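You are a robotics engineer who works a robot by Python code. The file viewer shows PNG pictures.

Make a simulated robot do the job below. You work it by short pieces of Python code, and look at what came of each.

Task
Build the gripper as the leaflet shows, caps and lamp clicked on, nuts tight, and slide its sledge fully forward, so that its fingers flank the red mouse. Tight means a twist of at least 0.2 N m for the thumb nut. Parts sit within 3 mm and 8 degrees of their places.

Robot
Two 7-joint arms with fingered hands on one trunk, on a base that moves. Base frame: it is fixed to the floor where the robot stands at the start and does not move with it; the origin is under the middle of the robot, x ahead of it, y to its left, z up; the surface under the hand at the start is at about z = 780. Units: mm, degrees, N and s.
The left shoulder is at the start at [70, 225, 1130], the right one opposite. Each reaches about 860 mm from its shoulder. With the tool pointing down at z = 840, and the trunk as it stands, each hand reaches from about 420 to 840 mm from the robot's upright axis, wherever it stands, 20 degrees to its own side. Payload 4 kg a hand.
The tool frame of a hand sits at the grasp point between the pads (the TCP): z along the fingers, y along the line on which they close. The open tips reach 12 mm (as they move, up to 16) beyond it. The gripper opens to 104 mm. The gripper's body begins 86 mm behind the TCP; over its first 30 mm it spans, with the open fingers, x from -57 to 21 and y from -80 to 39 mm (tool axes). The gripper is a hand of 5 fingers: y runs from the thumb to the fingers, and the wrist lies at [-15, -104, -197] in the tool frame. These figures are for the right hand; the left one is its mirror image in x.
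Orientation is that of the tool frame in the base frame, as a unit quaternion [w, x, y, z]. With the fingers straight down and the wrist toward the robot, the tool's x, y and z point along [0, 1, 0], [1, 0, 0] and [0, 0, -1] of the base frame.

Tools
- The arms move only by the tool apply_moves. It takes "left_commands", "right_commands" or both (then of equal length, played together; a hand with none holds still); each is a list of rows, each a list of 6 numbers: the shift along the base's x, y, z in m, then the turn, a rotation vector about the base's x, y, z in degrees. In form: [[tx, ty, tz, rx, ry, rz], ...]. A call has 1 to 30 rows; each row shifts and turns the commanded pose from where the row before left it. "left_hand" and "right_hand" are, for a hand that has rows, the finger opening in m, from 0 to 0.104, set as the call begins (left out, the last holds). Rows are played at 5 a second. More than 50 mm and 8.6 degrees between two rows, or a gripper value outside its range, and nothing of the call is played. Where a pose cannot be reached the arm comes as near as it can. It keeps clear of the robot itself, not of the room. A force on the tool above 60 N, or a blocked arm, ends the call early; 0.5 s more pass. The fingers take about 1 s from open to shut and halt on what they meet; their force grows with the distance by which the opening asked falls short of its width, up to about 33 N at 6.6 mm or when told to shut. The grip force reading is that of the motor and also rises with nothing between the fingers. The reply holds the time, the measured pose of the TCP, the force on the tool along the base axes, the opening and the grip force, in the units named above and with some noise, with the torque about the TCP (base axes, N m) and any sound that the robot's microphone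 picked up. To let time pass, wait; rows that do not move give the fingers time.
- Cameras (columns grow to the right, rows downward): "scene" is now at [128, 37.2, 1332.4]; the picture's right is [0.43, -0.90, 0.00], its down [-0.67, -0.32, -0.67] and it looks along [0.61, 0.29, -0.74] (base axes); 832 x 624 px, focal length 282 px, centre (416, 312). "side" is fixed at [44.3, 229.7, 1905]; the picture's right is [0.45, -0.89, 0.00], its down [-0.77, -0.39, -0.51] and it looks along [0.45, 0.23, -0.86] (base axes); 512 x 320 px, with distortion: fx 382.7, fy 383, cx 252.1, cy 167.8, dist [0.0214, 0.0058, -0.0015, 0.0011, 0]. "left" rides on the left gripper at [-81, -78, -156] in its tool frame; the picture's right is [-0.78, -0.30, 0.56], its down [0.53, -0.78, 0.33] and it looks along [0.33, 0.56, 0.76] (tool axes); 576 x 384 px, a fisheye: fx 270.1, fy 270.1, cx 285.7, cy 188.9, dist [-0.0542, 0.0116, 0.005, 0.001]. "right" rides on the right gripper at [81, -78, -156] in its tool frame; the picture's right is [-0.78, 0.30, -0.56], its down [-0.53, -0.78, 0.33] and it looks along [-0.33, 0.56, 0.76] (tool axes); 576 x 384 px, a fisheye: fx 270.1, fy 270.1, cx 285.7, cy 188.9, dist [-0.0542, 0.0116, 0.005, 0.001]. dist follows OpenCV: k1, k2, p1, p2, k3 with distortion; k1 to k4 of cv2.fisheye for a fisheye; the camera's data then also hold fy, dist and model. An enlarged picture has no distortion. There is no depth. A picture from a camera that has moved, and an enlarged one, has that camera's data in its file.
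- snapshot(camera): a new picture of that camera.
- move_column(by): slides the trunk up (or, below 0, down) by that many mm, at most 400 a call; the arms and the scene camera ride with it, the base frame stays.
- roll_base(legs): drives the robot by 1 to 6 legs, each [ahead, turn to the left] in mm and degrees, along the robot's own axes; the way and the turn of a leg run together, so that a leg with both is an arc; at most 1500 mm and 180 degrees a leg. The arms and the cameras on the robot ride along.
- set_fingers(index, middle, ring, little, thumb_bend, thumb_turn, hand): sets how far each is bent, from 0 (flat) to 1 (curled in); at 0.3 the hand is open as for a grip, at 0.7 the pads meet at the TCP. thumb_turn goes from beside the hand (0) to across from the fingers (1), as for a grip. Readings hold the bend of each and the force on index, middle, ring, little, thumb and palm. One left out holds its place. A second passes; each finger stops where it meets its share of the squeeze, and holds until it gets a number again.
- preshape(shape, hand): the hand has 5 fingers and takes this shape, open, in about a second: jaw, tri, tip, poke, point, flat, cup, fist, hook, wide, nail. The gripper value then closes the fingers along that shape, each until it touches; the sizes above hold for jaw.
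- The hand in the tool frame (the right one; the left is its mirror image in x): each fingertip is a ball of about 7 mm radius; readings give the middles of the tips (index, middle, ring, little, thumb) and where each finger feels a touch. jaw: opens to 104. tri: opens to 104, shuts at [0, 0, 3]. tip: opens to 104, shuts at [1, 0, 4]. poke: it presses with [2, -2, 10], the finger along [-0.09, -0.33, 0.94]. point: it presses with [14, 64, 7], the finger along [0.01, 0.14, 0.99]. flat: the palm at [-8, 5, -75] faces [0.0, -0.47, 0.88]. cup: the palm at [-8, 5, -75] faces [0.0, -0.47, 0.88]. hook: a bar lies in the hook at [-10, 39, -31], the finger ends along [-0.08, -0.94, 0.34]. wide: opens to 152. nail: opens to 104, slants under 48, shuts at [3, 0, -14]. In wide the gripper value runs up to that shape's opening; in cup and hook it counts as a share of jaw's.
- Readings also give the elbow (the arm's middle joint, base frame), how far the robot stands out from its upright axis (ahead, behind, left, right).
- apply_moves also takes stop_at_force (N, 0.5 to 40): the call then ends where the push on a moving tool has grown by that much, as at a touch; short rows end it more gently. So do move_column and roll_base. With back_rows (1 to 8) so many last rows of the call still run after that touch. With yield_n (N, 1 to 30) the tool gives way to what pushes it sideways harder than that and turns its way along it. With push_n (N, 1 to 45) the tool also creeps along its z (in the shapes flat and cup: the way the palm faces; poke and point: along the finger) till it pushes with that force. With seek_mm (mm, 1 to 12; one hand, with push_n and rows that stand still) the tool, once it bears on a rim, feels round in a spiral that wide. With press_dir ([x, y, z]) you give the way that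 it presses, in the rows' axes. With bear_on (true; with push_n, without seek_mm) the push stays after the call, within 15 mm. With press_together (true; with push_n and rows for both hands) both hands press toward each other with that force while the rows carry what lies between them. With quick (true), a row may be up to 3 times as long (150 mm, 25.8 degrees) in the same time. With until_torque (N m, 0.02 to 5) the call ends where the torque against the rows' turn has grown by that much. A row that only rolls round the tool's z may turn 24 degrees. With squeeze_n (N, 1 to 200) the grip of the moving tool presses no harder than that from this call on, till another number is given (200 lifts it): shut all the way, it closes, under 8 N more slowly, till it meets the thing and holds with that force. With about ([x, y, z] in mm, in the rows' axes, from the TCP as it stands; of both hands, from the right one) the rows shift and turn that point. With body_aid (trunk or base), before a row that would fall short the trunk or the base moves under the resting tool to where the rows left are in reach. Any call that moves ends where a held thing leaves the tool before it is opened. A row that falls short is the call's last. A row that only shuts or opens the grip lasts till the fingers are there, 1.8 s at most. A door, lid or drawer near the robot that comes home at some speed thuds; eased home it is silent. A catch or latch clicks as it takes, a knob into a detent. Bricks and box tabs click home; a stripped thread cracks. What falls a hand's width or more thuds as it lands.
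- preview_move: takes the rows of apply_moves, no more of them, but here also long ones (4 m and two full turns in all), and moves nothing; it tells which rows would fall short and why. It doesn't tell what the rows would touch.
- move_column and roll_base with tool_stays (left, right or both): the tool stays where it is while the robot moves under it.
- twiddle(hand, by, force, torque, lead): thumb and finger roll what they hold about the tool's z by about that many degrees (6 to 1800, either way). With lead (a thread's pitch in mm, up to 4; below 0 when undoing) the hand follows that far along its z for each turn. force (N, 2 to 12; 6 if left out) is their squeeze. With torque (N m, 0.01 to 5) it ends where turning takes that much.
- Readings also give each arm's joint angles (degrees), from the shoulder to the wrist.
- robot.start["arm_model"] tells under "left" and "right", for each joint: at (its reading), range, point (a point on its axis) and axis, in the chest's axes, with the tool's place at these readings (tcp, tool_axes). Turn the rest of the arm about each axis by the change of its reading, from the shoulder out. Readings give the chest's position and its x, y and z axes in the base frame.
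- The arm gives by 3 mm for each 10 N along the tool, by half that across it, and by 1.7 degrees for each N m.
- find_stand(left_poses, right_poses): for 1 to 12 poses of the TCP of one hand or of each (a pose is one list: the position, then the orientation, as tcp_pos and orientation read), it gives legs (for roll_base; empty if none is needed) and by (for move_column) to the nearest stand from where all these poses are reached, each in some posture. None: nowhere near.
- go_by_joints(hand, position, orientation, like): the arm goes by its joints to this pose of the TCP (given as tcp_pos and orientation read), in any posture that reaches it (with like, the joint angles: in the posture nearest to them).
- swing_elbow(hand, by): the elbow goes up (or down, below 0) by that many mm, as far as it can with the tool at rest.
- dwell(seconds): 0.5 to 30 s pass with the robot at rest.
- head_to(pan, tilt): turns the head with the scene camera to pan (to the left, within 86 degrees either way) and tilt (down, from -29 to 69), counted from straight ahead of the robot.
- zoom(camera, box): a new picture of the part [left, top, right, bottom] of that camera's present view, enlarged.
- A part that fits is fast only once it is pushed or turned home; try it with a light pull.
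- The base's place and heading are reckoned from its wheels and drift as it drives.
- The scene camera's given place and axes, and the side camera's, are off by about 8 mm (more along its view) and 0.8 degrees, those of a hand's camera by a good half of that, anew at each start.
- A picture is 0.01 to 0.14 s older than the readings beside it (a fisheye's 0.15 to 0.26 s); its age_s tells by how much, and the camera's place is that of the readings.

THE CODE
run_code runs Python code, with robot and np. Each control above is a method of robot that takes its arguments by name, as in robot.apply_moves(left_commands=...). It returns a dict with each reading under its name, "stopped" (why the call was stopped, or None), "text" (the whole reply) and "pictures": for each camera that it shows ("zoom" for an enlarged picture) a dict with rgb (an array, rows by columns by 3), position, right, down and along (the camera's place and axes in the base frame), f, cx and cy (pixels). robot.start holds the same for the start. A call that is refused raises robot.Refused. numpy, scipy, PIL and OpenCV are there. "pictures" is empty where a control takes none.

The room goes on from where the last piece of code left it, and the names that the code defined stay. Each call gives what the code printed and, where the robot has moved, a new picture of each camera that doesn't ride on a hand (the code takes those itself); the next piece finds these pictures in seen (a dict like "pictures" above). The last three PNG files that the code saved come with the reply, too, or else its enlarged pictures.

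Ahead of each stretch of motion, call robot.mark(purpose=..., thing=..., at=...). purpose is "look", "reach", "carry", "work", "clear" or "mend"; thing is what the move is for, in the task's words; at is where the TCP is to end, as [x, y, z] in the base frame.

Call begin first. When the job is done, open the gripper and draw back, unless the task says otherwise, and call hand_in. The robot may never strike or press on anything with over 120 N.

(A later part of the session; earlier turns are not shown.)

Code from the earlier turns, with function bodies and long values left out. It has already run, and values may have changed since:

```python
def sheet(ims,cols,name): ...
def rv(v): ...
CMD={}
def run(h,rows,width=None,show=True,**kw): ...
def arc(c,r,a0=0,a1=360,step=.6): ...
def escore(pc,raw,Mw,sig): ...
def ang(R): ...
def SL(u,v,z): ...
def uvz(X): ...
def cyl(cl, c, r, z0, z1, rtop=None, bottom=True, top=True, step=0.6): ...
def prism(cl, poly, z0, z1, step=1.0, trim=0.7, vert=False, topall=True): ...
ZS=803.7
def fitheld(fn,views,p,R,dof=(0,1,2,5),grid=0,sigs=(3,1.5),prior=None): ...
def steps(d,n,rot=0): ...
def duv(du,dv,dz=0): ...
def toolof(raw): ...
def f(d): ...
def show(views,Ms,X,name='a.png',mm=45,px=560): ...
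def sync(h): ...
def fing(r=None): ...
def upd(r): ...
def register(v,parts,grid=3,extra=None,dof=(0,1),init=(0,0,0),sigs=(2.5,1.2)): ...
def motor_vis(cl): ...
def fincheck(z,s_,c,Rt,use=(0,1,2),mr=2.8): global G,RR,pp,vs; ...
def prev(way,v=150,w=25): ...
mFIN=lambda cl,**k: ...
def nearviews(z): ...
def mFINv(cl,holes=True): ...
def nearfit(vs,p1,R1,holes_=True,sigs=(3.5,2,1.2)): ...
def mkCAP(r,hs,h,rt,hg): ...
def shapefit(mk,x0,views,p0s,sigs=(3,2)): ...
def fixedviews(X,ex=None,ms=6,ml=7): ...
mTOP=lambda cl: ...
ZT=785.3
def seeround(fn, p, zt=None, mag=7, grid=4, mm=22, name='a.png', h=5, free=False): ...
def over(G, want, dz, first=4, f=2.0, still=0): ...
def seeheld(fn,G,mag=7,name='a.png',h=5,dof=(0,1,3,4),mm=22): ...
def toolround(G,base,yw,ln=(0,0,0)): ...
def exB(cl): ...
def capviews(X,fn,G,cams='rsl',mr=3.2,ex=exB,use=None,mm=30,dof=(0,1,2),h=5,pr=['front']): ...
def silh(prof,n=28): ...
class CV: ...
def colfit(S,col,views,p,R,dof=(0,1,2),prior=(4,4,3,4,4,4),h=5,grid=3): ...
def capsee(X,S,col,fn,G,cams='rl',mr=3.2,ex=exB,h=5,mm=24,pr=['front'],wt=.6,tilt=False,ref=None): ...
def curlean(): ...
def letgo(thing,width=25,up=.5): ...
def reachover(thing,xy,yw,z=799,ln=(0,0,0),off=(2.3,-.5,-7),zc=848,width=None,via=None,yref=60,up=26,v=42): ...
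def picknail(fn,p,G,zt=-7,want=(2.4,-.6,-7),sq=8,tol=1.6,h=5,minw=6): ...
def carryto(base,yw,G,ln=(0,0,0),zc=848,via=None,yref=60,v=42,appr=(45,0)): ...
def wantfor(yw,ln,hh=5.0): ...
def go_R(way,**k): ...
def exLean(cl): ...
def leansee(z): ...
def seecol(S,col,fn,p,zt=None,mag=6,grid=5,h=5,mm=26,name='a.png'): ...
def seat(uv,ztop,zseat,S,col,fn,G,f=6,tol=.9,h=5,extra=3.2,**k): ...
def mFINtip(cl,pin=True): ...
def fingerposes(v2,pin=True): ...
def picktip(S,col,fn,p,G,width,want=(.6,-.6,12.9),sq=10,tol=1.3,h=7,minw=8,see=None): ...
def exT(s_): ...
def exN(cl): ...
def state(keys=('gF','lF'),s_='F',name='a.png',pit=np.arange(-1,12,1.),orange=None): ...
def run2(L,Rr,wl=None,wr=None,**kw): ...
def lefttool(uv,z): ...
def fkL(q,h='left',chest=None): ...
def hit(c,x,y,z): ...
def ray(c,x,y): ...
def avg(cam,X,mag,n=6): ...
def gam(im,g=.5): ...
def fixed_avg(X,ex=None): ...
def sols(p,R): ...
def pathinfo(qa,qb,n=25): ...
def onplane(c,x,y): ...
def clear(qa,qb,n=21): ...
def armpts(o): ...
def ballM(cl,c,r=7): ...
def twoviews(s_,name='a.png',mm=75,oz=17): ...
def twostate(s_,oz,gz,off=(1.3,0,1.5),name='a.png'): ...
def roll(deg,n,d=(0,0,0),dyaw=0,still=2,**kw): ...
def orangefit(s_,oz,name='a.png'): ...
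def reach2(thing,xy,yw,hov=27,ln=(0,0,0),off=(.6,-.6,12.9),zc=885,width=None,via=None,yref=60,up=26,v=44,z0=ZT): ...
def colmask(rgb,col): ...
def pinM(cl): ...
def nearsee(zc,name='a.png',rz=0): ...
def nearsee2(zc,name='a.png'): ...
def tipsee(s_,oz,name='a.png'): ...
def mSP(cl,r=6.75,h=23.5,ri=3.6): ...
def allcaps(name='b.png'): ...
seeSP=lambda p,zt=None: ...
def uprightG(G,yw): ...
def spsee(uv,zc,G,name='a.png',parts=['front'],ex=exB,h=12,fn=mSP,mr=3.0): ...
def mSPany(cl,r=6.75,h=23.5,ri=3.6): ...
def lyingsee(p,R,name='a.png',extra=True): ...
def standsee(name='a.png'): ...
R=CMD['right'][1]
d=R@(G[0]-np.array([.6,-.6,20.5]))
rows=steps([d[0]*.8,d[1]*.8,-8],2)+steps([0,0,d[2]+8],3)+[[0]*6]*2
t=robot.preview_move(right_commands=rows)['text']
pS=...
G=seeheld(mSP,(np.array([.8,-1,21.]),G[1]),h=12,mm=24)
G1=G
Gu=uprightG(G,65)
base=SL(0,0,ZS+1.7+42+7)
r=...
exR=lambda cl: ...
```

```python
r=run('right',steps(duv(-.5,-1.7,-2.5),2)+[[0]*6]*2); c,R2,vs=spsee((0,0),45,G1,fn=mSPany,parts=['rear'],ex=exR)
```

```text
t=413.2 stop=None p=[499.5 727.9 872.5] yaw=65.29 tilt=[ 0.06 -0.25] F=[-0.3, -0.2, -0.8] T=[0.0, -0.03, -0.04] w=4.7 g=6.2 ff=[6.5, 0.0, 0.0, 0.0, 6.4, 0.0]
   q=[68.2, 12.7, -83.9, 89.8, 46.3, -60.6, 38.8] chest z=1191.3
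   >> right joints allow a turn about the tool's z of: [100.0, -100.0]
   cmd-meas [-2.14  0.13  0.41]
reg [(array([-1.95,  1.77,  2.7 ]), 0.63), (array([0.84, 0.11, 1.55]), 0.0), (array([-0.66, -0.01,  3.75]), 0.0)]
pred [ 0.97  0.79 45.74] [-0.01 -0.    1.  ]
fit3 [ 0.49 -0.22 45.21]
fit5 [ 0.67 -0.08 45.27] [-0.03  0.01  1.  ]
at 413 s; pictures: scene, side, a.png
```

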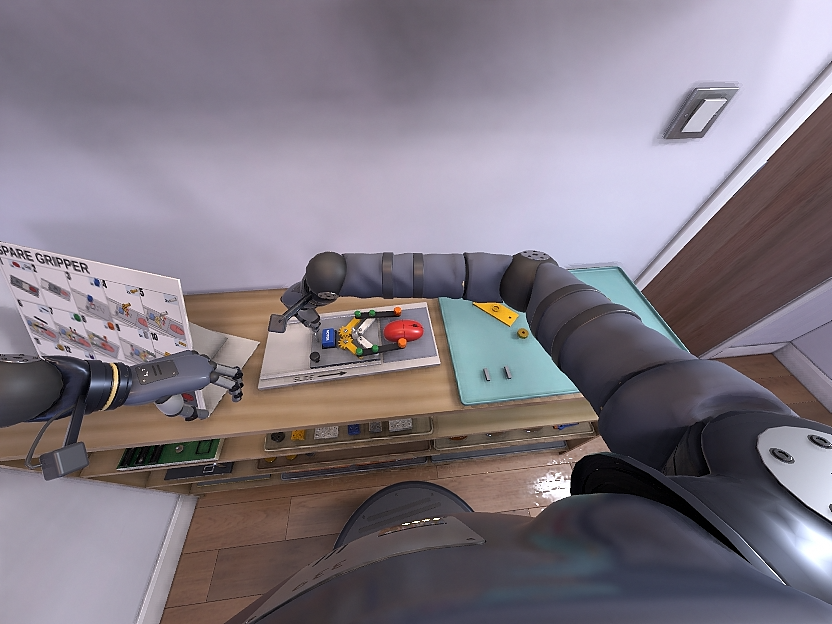

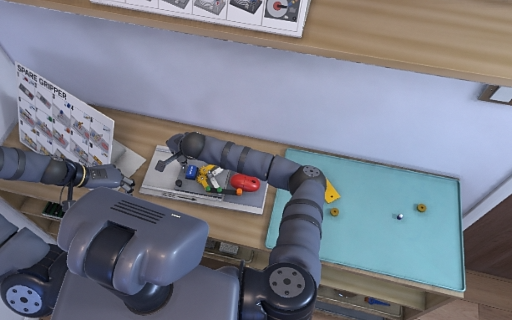

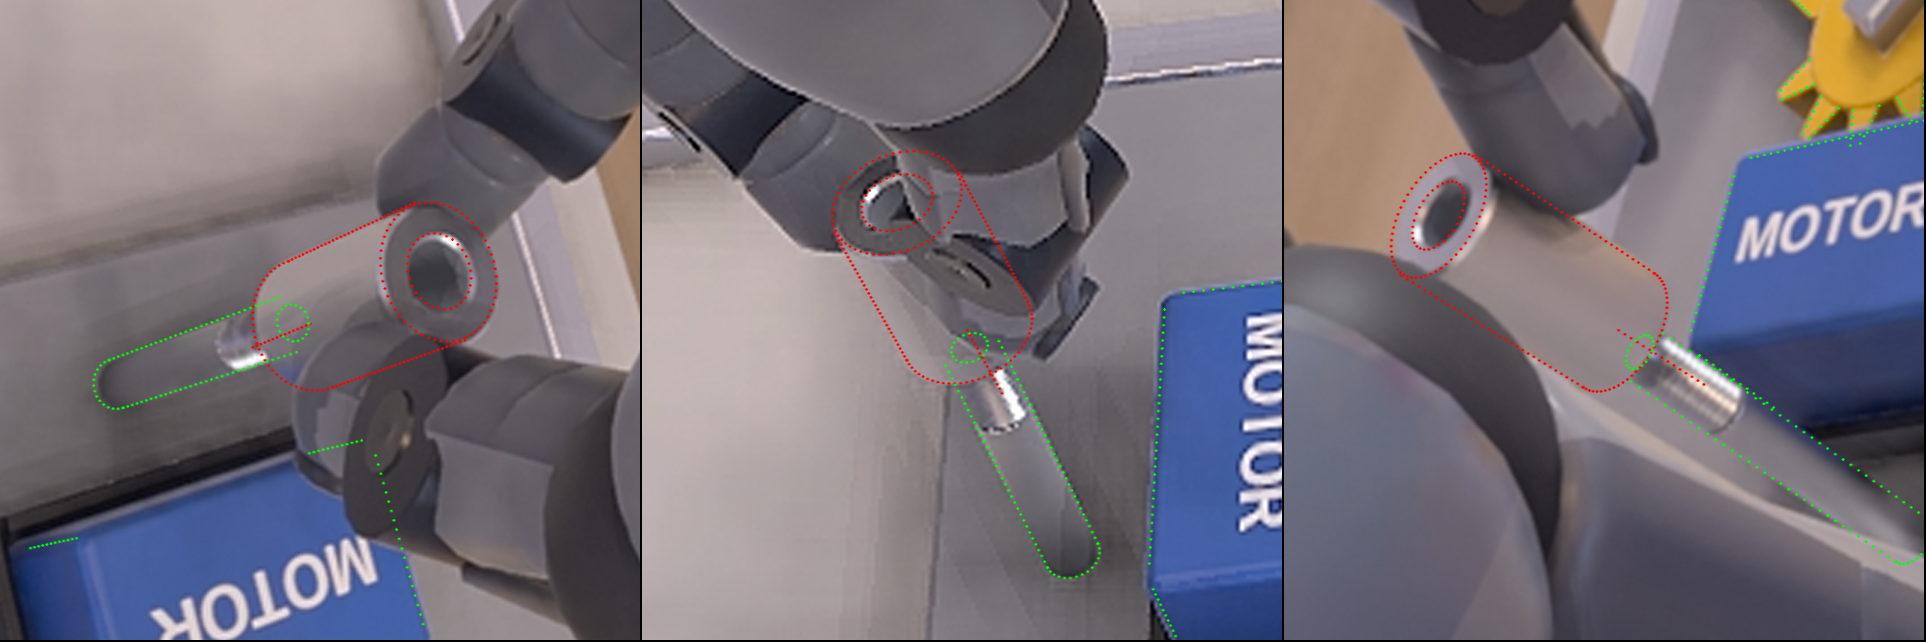

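```python
r=run('right',steps(duv(-.3,0,-2),1)+steps([0,0,-5],2)+steps([0,0,-20],4),stop_at_force=2.5); fing(); c,R2,vs=spsee((0,0),20,G1,fn=mSPany,parts=['rear'],ex=exR)
```

```text
t=415.0 stop=None p=[498.3 727.1 847.4] yaw=65.29 tilt=[-0.05 -0.22] F=[0.4, -0.2, 0.9] T=[0.01, 0.01, 0.0] w=4.6 g=5.3 ff=[6.5, 0.0, 0.0, 0.0, 6.5, 0.1]
   q=[65.7, 12.2, -84.9, 87.9, 43.9, -58.3, 38.7] chest z=1191.3
   >> right joints allow a turn about the tool's z of: [90.0, -100.0]
   cmd-meas [-1.02  1.22 -1.49]
   tips [[2.2, 9.7, 4.6], [-9.1, -2.3, -58.2], [-25.3, -5.3, -66.4], [-36.9, -5.5, -70.8], [0.9, -13.5, 3.4]] 
   touch [[0.4, 5.1, 4.6], None, None, None, [0.1, -10.1, 3.9]] [6.5, 0.0, 0.0, 0.0, 6.5, 0.1] [0.66, 1.0, 1.0, 1.0, 0.67, 1.0]
reg [(array([-1.38,  1.96,  0.7 ]), 0.6), (array([0.85, 0.04, 1.55]), 0.0), (array([-0.71,  0.02,  3.75]), 0.0)]
pred [ 0.4   0.02 22.08] [-0.01 -0.    1.  ]
fit3 [-0.14  0.48 19.52]
fit5 [-0.25  0.11 19.68] [-0.01 -0.    1.  ]
at 415 s; pictures: scene, side, a.png
```

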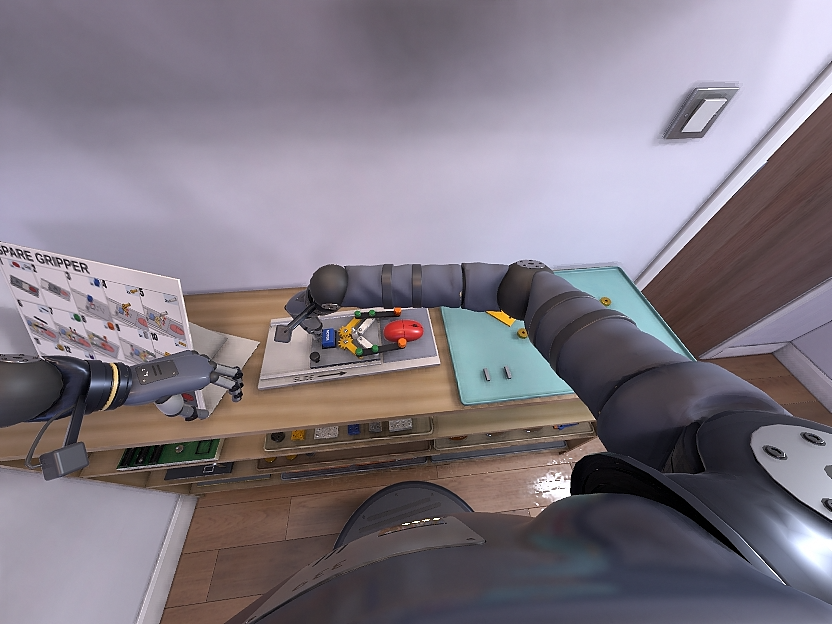

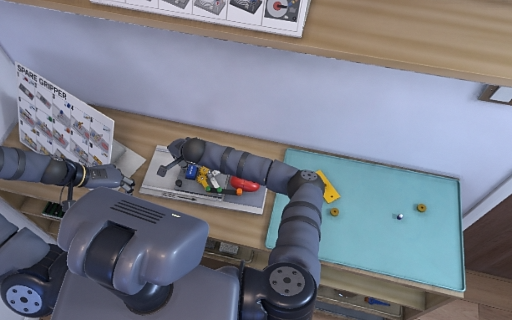

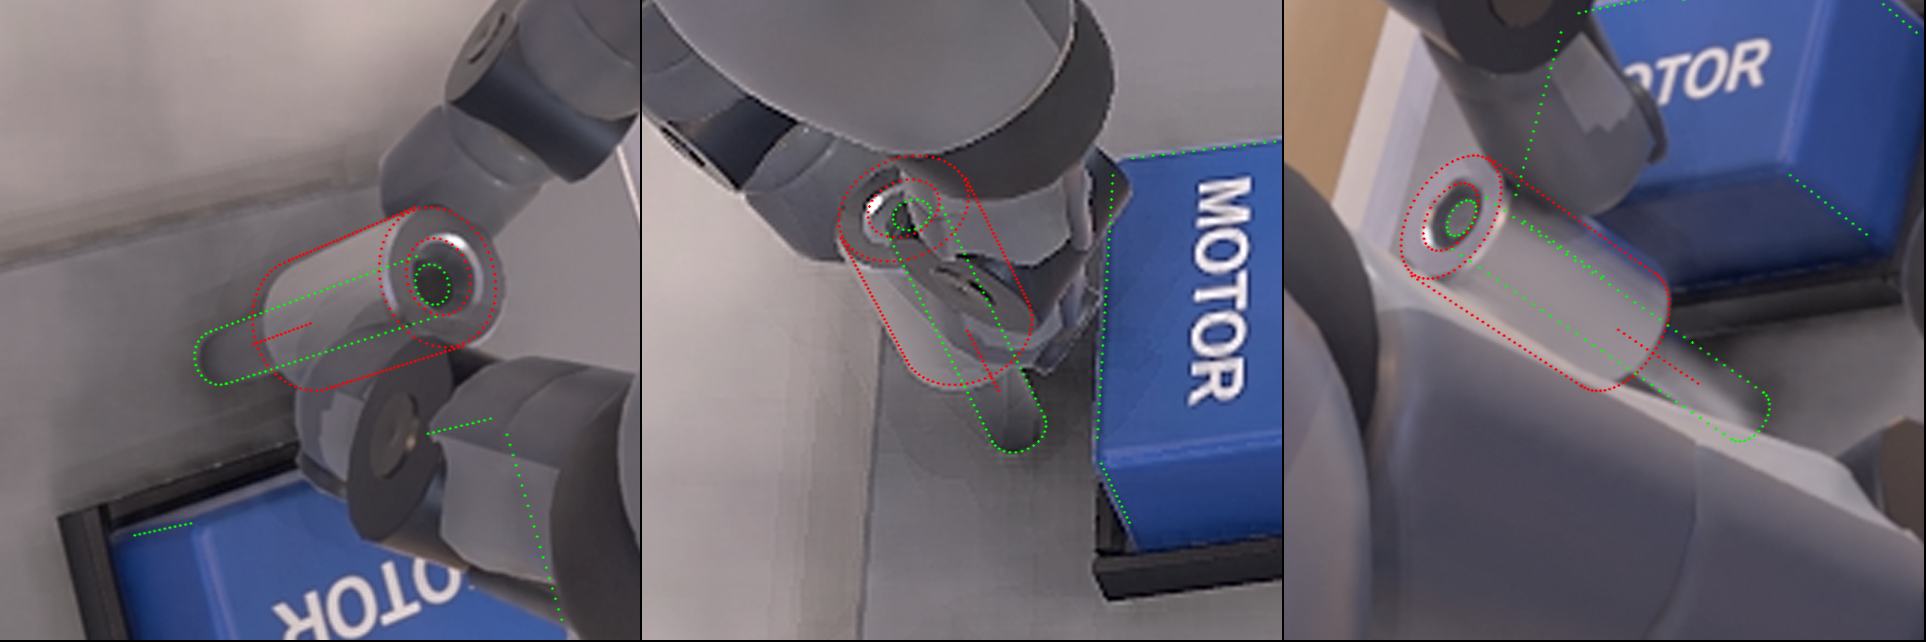

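```python
robot.mark(purpose='clear',thing='second metal spacer',at=[float(x) for x in CMD['right'][0]+[0,0,25]])
r=run('right',[[0]*6]*3,width=24)
X=SL(10,0,ZS+12); v2=[register(avg('scene',X,6,2),['rear'],extra=exR,init=(.85,.05,1.55),grid=1),register(avg('left',X,6,2),['rear'],extra=exR,init=(-.7,0,3.75),grid=1.5)]
p,R,Ms=fitheld(mSPany,v2,SL(0,0,ZS),np.eye(3),dof=(0,1,2),sigs=(2,1.2)); print(uvz(p)-[0,0,ZS]); show(v2,Ms,X,mm=35,px=600)
a=avg('scene',np.array([669,293,790.]),9,3); b=avg('side',np.array([669,293,790.]),8,3); sheet([a[1]['rgb'],b[1]['rgb']],2,'b.png')
```

```text
t=416.9 stop=None p=[498.1 727.2 847.6] yaw=65.29 tilt=[ 0.06 -0.25] F=[0.0, 0.7, 0.3] T=[0.0, 0.01, -0.01] w=24.8 g=0.0 ff=[0.0, 0.1, 0.1, 0.0, 0.1, 0.0]
   q=[65.7, 12.2, -84.9, 87.9, 43.9, -58.3, 38.8] chest z=1191.3
   >> right joints allow a turn about the tool's z of: [90.0, -100.0]
   cmd-meas [-0.82  1.12 -1.69]
[ 0.07 -0.48  0.38]
at 417 s; pictures: scene, side, a.png, b.png
```

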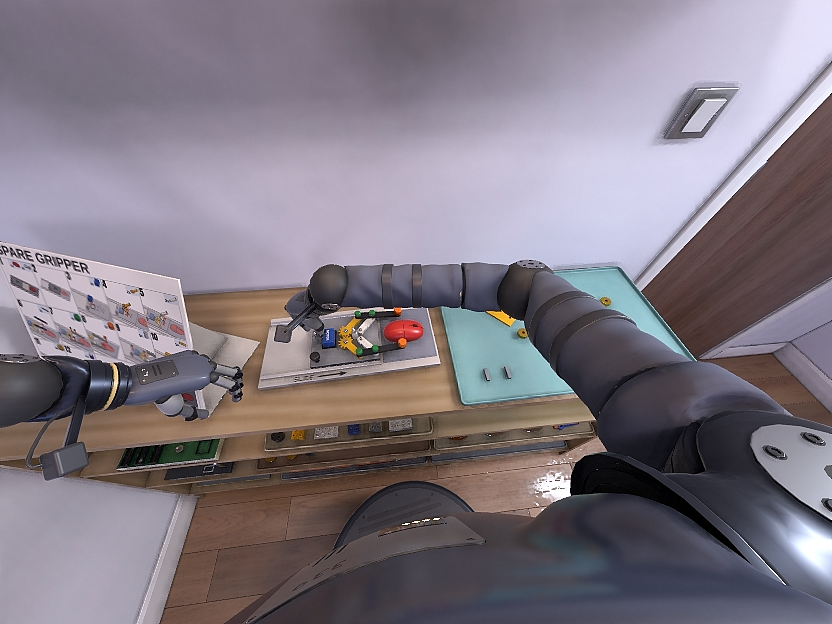

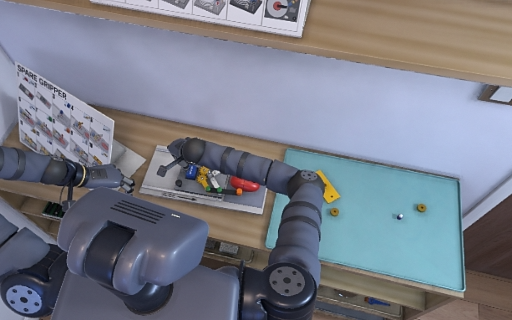

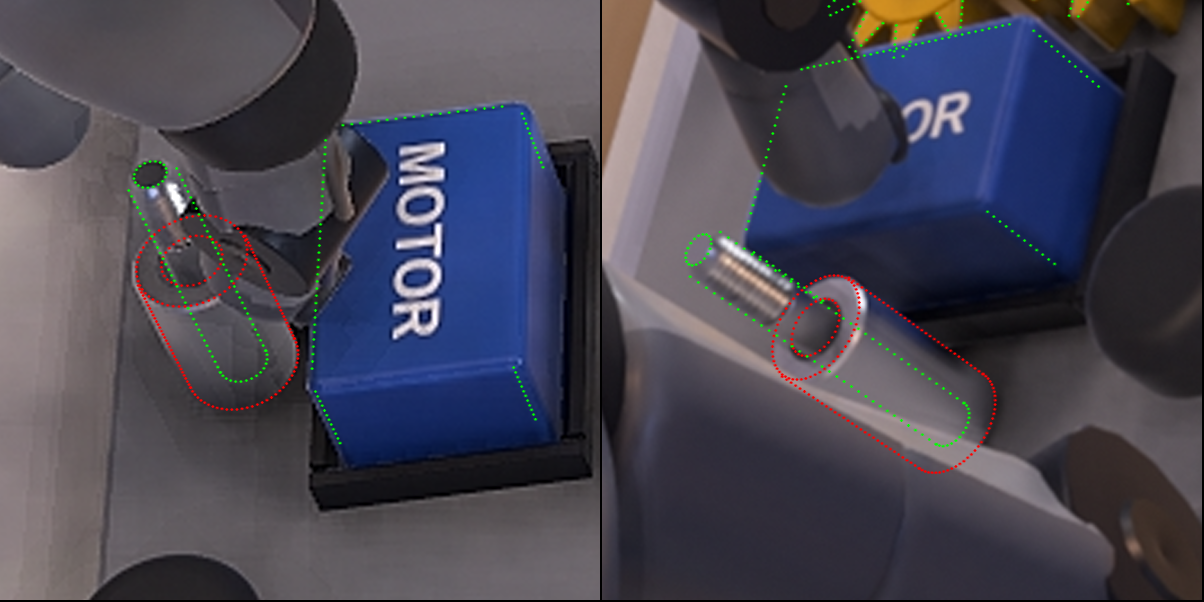

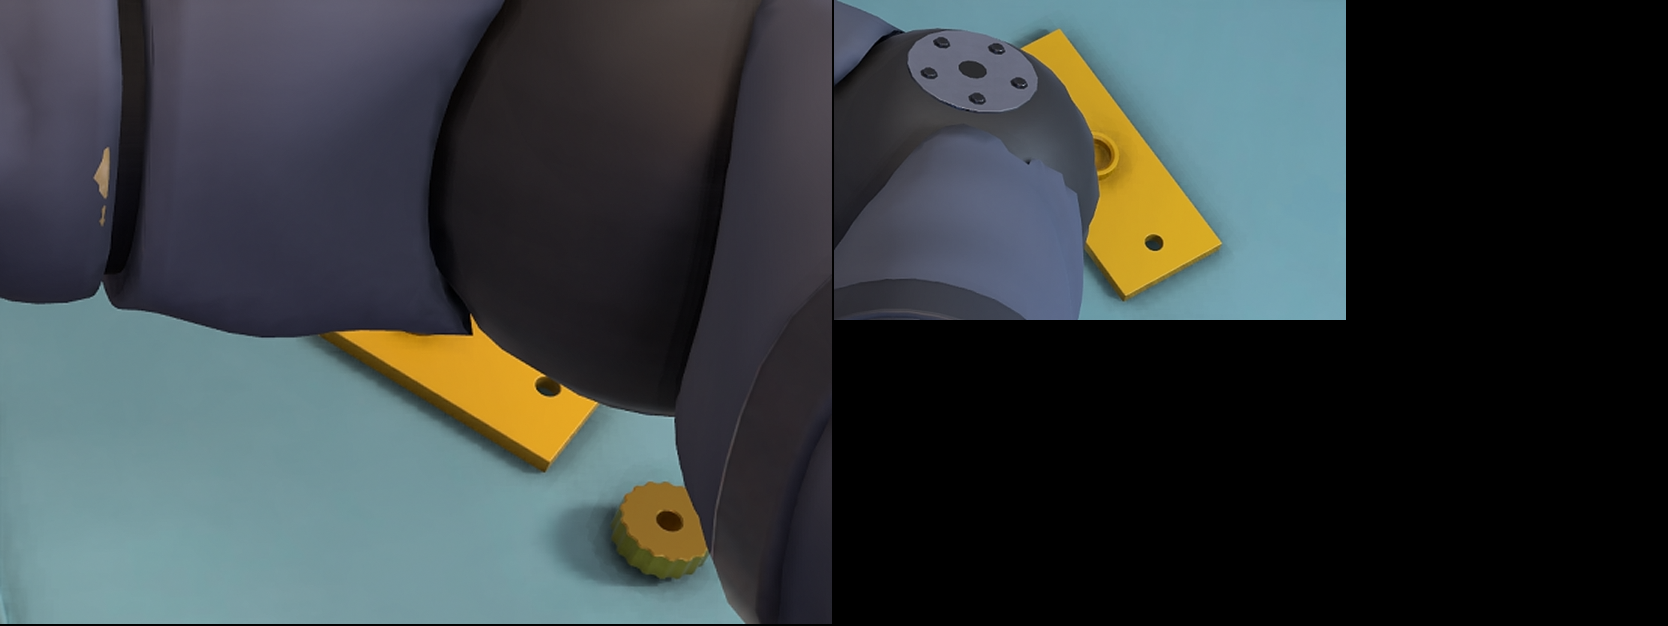

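```python
PLD=dict(L=114,W=47,t=5,rh=3.6,ro=10.25,hr=5,ri=7.5)
def mPL(cl,L=None,W=None,t=None,rh=None,ro=None,hr=None,ri=None,ring=True,holes=True):
    d=dict(PLD); d.update({k:v for k,v in dict(L=L,W=W,t=t,rh=rh,ro=ro,hr=hr,ri=ri).items() if v is not None}); a,b=d['L']/2,d['W']/2
    o=[prism(cl,[(a,b),(-a,b),(-a,-b),(a,-b)],-d['t'],0,1.3)]
    if holes: o+=[arc([x,0,0],d['rh'],0,360,.5) for x in(-44,44)]
    if ring: o+=[cyl(cl,(0,0),d['ro'],0,d['hr']),arc([0,0,d['hr']],d['ri'],0,360,.7)]
    return np.vstack(o)
sync('right')
r=reach2('yellow plate',(668,295),10,hov=34,off=(2.4,-.6,-7),z0=ZT+5.5,up=28,zc=885,via=[(np.array([590,480,885.]),34,np.zeros(3))])
if r:
    r=upd(robot.preshape(shape='nail',hand='right')); 
    a=avg('right',np.array([668,295,791.]),3,2); p,R,Ms=fitheld(mPL,[a],np.array([668,295,ZT+5.5]),rv([0,0,56.7]),dof=(0,1,5),grid=4,sigs=(4,2.5,1.6)); print(p,ang(R)); show([a],Ms,p,mm=68,px=1000); pP,RP=p,R
```

```text
rows 16 wall 95
t=420.2 stop=None p=[668.5 292.4 815.6] yaw=9.82 tilt=[0.38 0.28] F=[0.3, 0.2, 0.3] T=[0.01, -0.02, -0.01] w=24.8 g=0.0 ff=[0.0, 0.1, 0.1, 0.0, 0.0, 0.0]
   q=[51.3, 69.5, -75.9, 106.2, 35.4, -52.8, 67.9] chest z=1192.3
   >> right joints allow a turn about the tool's z of: [130.0, -30.0]
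   cmd-meas [0.51 0.34 2.2 ]
[667.64 296.42 790.8 ] 56.67362341467171
at 424 s; pictures: scene, side, a.png
```

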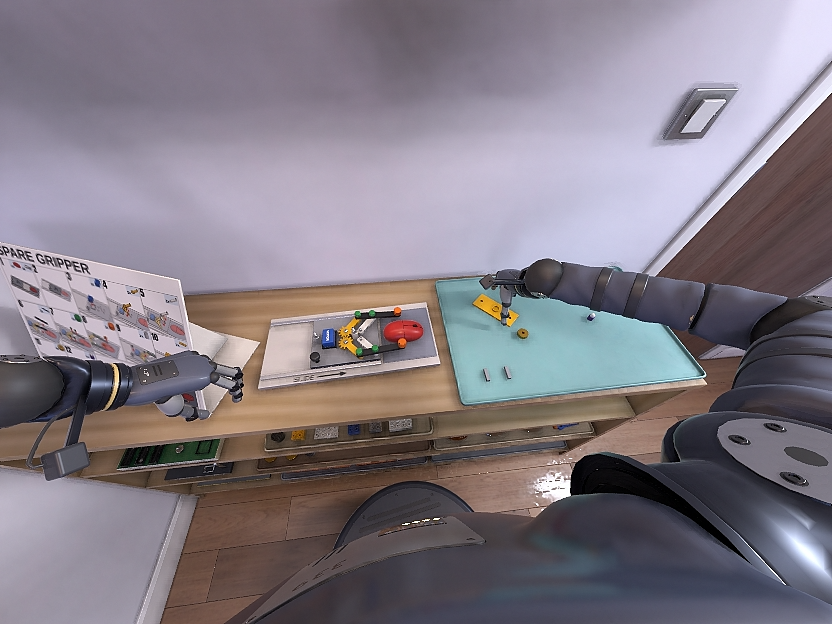

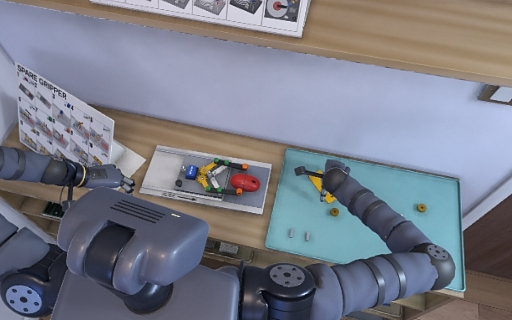

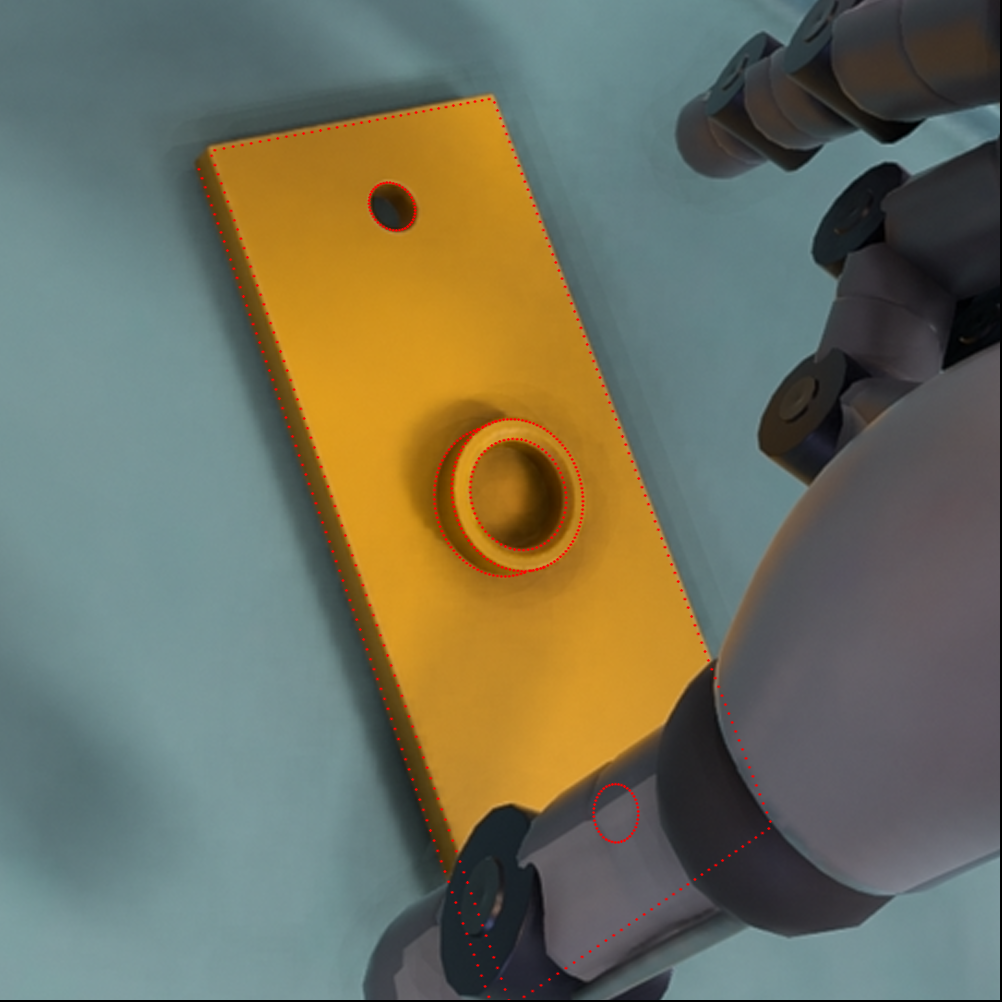

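```python
PLD.update(L=114.6,t=6,rh=3.5)
def plsee(p,R,zt=None,name='a.png',mag=3,dof=(0,1,5)):
    a=avg('right',p,mag,2); tq,tR=toolof(a[1]); p=np.array(p,float)
    if zt is not None: p[2]=tq[2]-zt
    p,R,Ms=fitheld(mPL,[a],p,R,dof=(0,1),grid=3,sigs=(3,2)); p,R,Ms=fitheld(mPL,[a],p,R,dof=dof,sigs=(2,1.3)); G=(tR.T@(p-tq),tR.T@R)
    print('centre in tool',G[0],'azimuth',ang(R),'normal',R[:,2],'score',round(float(escore(a[0],a[1],Ms[0],1.5)),2)); show([a],Ms,p,mm=68,px=900,name=name); return p,R,G
sync('right'); pP[2]=ZT+6; pP,RP,G=plsee(pP,RP)
want=np.array([2.4,-.6,-7]); d=CMD['right'][1]@(G[0]-want); print(d)
r=run('right',steps([d[0]*.85,d[1]*.85,-6],3)+steps([0,0,d[2]+6+3.5],4),width=31,stop_at_force=2); 
r=run('right',[[0]*6]*3,push_n=3,press_dir=[0,0,-1]); fing()
pP,RP,G=plsee(pP,RP,zt=-7)
```

```text
centre in tool [ 2.79 -0.68 23.37] azimuth 56.787797090557184 normal [0. 0. 1.] score 1.43
[ -0.4    0.56 -30.36]
t=431.1 stop=None p=[667.8 291.7 790.2] yaw=9.82 tilt=[0.38 0.28] F=[0.0, -0.3, -0.1] T=[0.01, 0.01, 0.01] w=31.6 g=0.1 ff=[0.1, 0.0, 0.1, 0.1, 0.0, 0.0]
   q=[48.8, 67.7, -76.4, 103.5, 32.3, -50.4, 69.6] chest z=1192.3
   >> right joints allow a turn about the tool's z of: [140.0, -30.0]
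   cmd-meas [ 0.76  2.46 -2.42]
t=432.1 stop=None p=[668.9 291.2 786.8] yaw=9.82 tilt=[0.38 0.28] F=[-0.4, -1.0, -0.5] T=[-0.02, -0.03, 0.02] w=31.5 g=0.0 ff=[0.1, 0.0, 0.0, 0.0, 0.0, 0.0]
   q=[48.4, 67.4, -76.4, 103.0, 31.9, -50.1, 69.8] chest z=1192.3
   >> right joints allow a turn about the tool's z of: [140.0, -30.0]
   cmd-meas [ 0.13 -0.19 -1.34]
   tips [[2.1, 23.4, -14.9], [-9.2, -3.9, -47.8], [-24.8, -7.2, -55.0], [-37.2, -8.8, -61.7], [1.7, -23.9, -15.2]] 
   touch None [0.1, 0.0, 0.0, 0.0, 0.0, 0.0] [0.7, 0.93, 0.95, 0.96, 0.5, 1.0]
centre in tool [ 3.78 -2.11 -6.96] azimuth 57.00212150598337 normal [0. 0. 1.] score 1.16
at 432 s; pictures: scene, side, a.png
```

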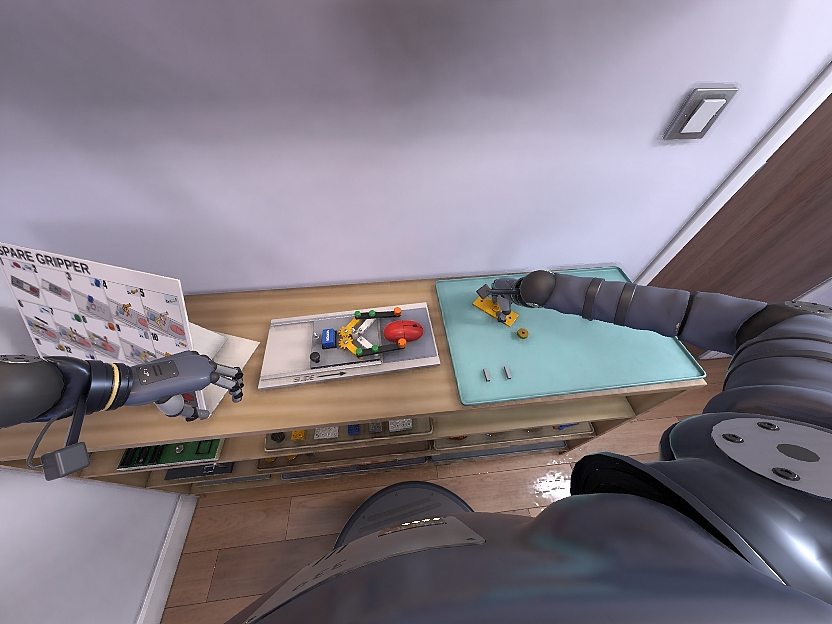

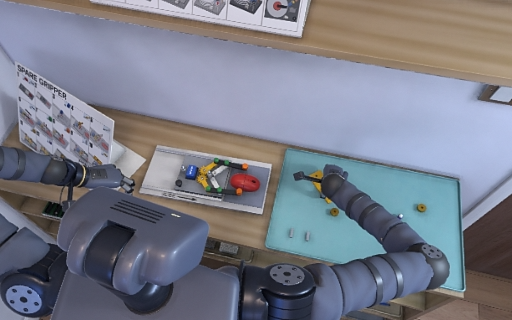

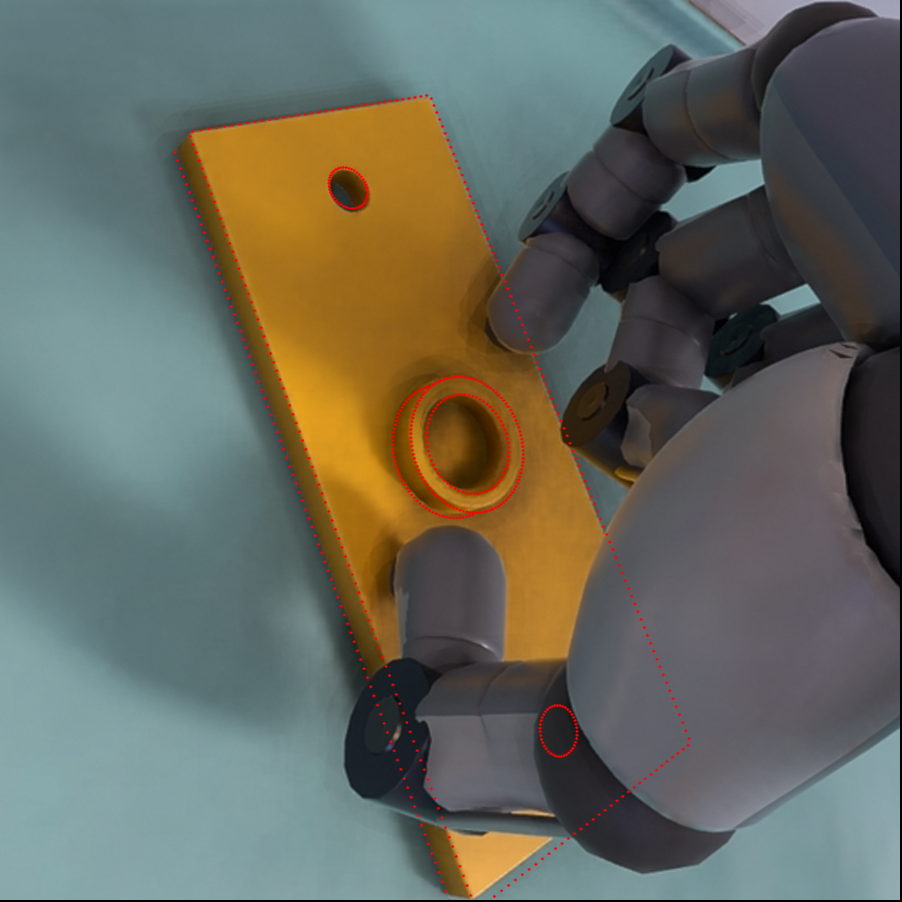

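```python
r=run('right',[[0]*6]*4,push_n=3,press_dir=[0,0,-1]); fing()
pP,RP,G=plsee(pP,RP,zt=-7,name='b.png')
if abs(G[0][0]-2.3)<1.6 and r['right_contact_force'][2]>1:
    r=run('right',[[0]*6]*3,width=0,squeeze_n=8,push_n=3,press_dir=[0,0,-1]); fing(); pP,RP,G=plsee(pP,RP,zt=-7)
```

```text
t=433.0 stop=None p=[670.9 292.3 782.8] yaw=9.82 tilt=[0.47 0.2 ] F=[0.3, -1.1, 4.7] T=[0.03, -0.04, 0.02] w=31.5 g=0.1 ff=[2.5, 0.1, 0.0, 0.0, 1.6, 0.1]
   q=[48.1, 67.1, -76.4, 102.6, 31.5, -49.7, 70.0] chest z=1193.1
   >> right joints allow a turn about the tool's z of: [140.0, -30.0]
   cmd-meas [-1.64  1.35  1.13]
   tips [[2.1, 23.4, -14.9], [-9.2, -3.9, -47.8], [-24.8, -7.2, -55.0], [-37.2, -8.8, -61.7], [1.7, -23.9, -15.2]] 
   touch [[5.3, 18.9, -7.3], None, None, None, [0.6, -21.4, -6.9]] [2.5, 0.1, 0.0, 0.0, 1.6, 0.1] [0.7, 0.93, 0.95, 0.96, 0.5, 1.0]
centre in tool [ 2.63 -0.44 -6.97] azimuth 56.56561472057096 normal [0. 0. 1.] score 1.2
t=434.1 stop=None p=[668.7 292.2 783.3] yaw=9.82 tilt=[0.38 0.28] F=[-0.5, -0.1, 3.1] T=[0.02, -0.03, 0.01] w=17.0 g=4.8 ff=[3.4, 0.1, 0.1, 0.0, 2.7, 0.0]
   q=[48.1, 67.2, -76.4, 102.8, 31.5, -49.8, 70.1] chest z=1193.0
   >> right joints allow a turn about the tool's z of: [140.0, -30.0]
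   cmd-meas [0.4  1.17 0.95]
   tips [[3.2, 12.6, -13.8], [-8.9, -4.2, -48.2], [-24.5, -7.5, -56.0], [-37.2, -8.8, -61.7], [2.7, -18.4, -14.6]] 
   touch [[5.0, 11.9, -8.6], None, None, None, [3.7, -12.2, -11.9]] [3.4, 0.1, 0.1, 0.0, 2.7, 0.0] [0.74, 0.93, 0.95, 0.96, 0.5, 1.0]
centre in tool [ 2.66 -2.19 -6.97] azimuth 56.903089300547535 normal [0. 0. 1.] score 1.16
at 434 s; pictures: scene, side, b.png, a.png
```

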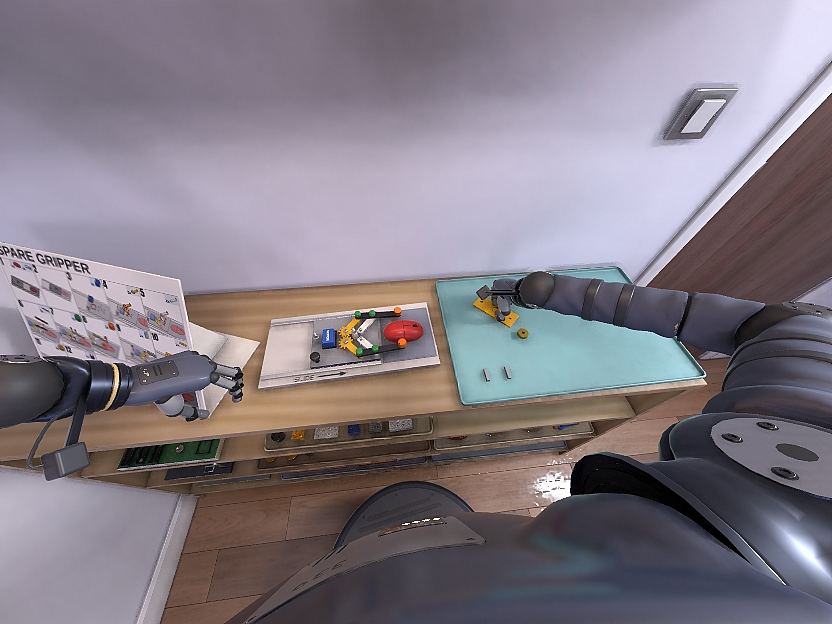

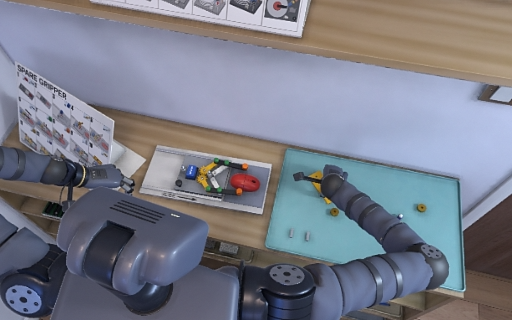

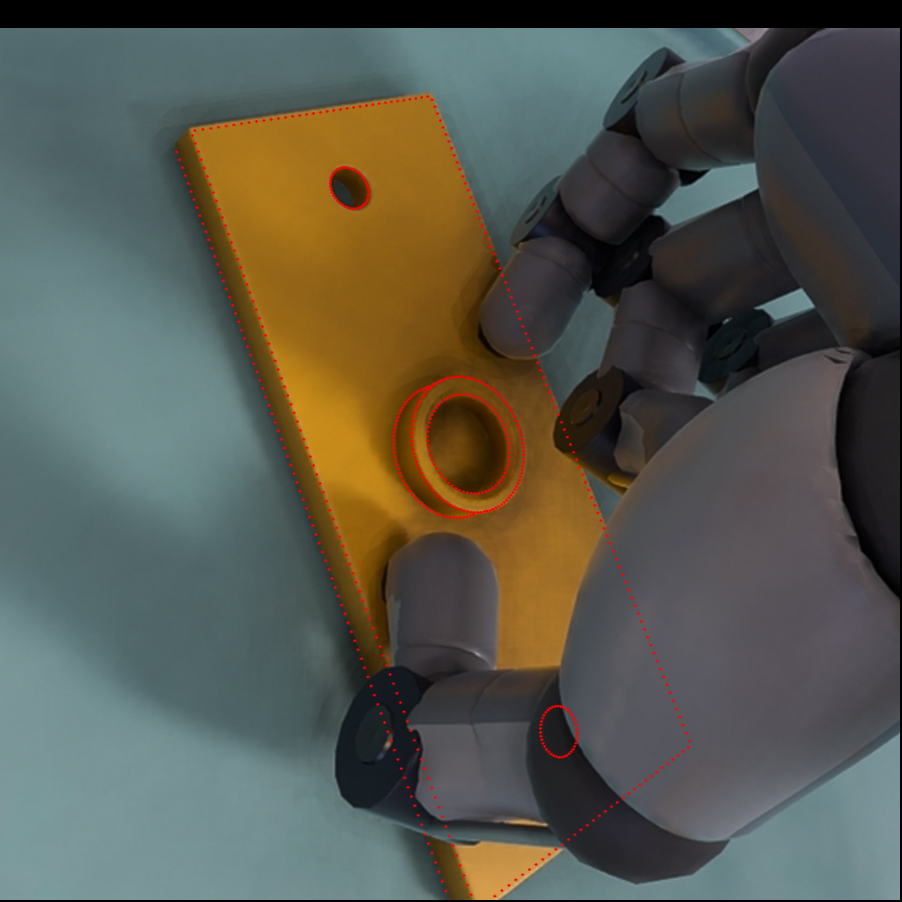

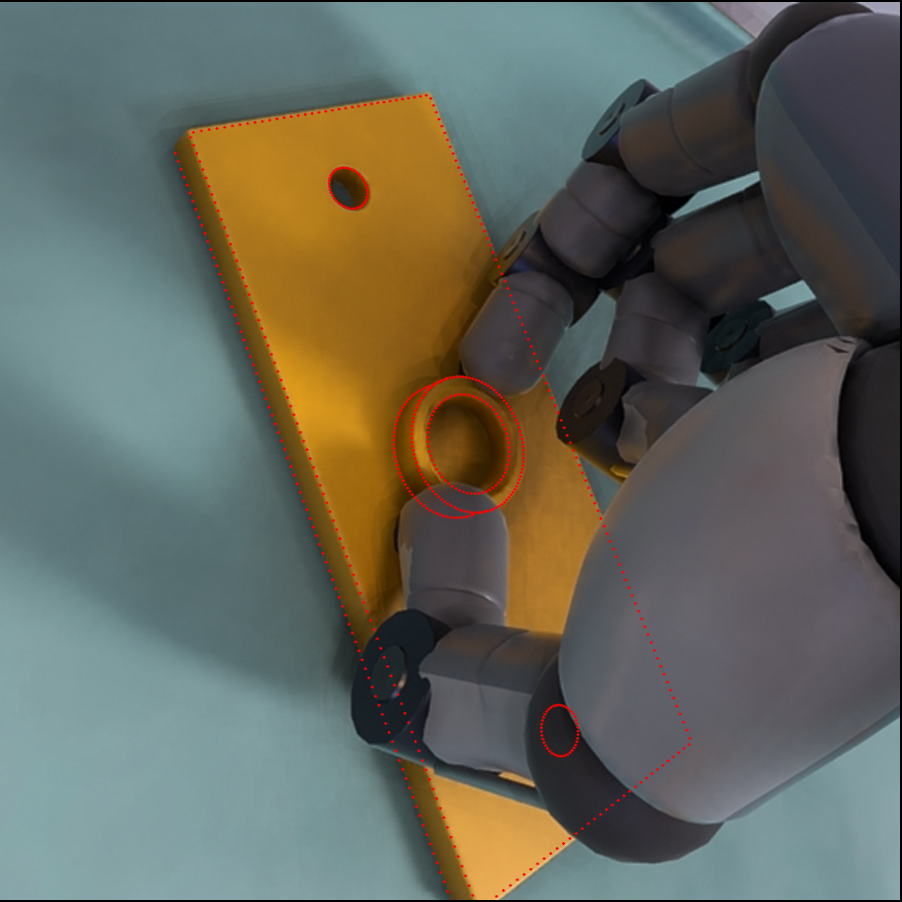

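```python
robot.mark(purpose='carry',thing='yellow plate',at=[float(x) for x in SL(44,0,ZS+1.7+29.5-7)])
r=run('right',[[0]*6]+steps([0,0,9],2)+[[0]*6]*2,width=0,squeeze_n=8); fing()
pP,RP,G=plsee(pP+[0,0,7],RP,zt=-7,dof=(0,1,2,3,4,5))
b=avg('left',pP,7,2); c=avg('scene',pP,7,2); sheet([b[1]['rgb'],c[1]['rgb']],2,'b.png')
```

```text
t=435.4 stop=None p=[669.3 292.9 791.1] yaw=9.82 tilt=[0.38 0.28] F=[0.2, 0.4, -0.3] T=[-0.01, 0.02, 0.01] w=13.7 g=7.7 ff=[6.6, 0.1, 0.0, 0.1, 6.9, 0.0]
   q=[48.6, 67.8, -76.1, 103.6, 32.4, -50.5, 69.4] chest z=1192.9
   >> right joints allow a turn about the tool's z of: [140.0, -30.0]
   cmd-meas [-0.2   0.47  2.15]
   tips [[3.2, 12.6, -13.8], [-8.8, -2.5, -58.2], [-25.1, -5.4, -64.7], [-36.7, -6.0, -70.1], [2.4, -16.5, -13.5]] 
   touch [[1.9, 8.9, -10.2], None, None, None, [-0.4, -12.9, -7.4]] [6.6, 0.1, 0.0, 0.1, 6.9, 0.0] [0.74, 1.0, 1.0, 1.0, 0.5, 1.0]
centre in tool [ 2.76 -2.26 -6.43] azimuth 57.75209518149933 normal [-0.12  0.09  0.99] score 1.16
at 435 s; pictures: scene, side, a.png, b.png
```

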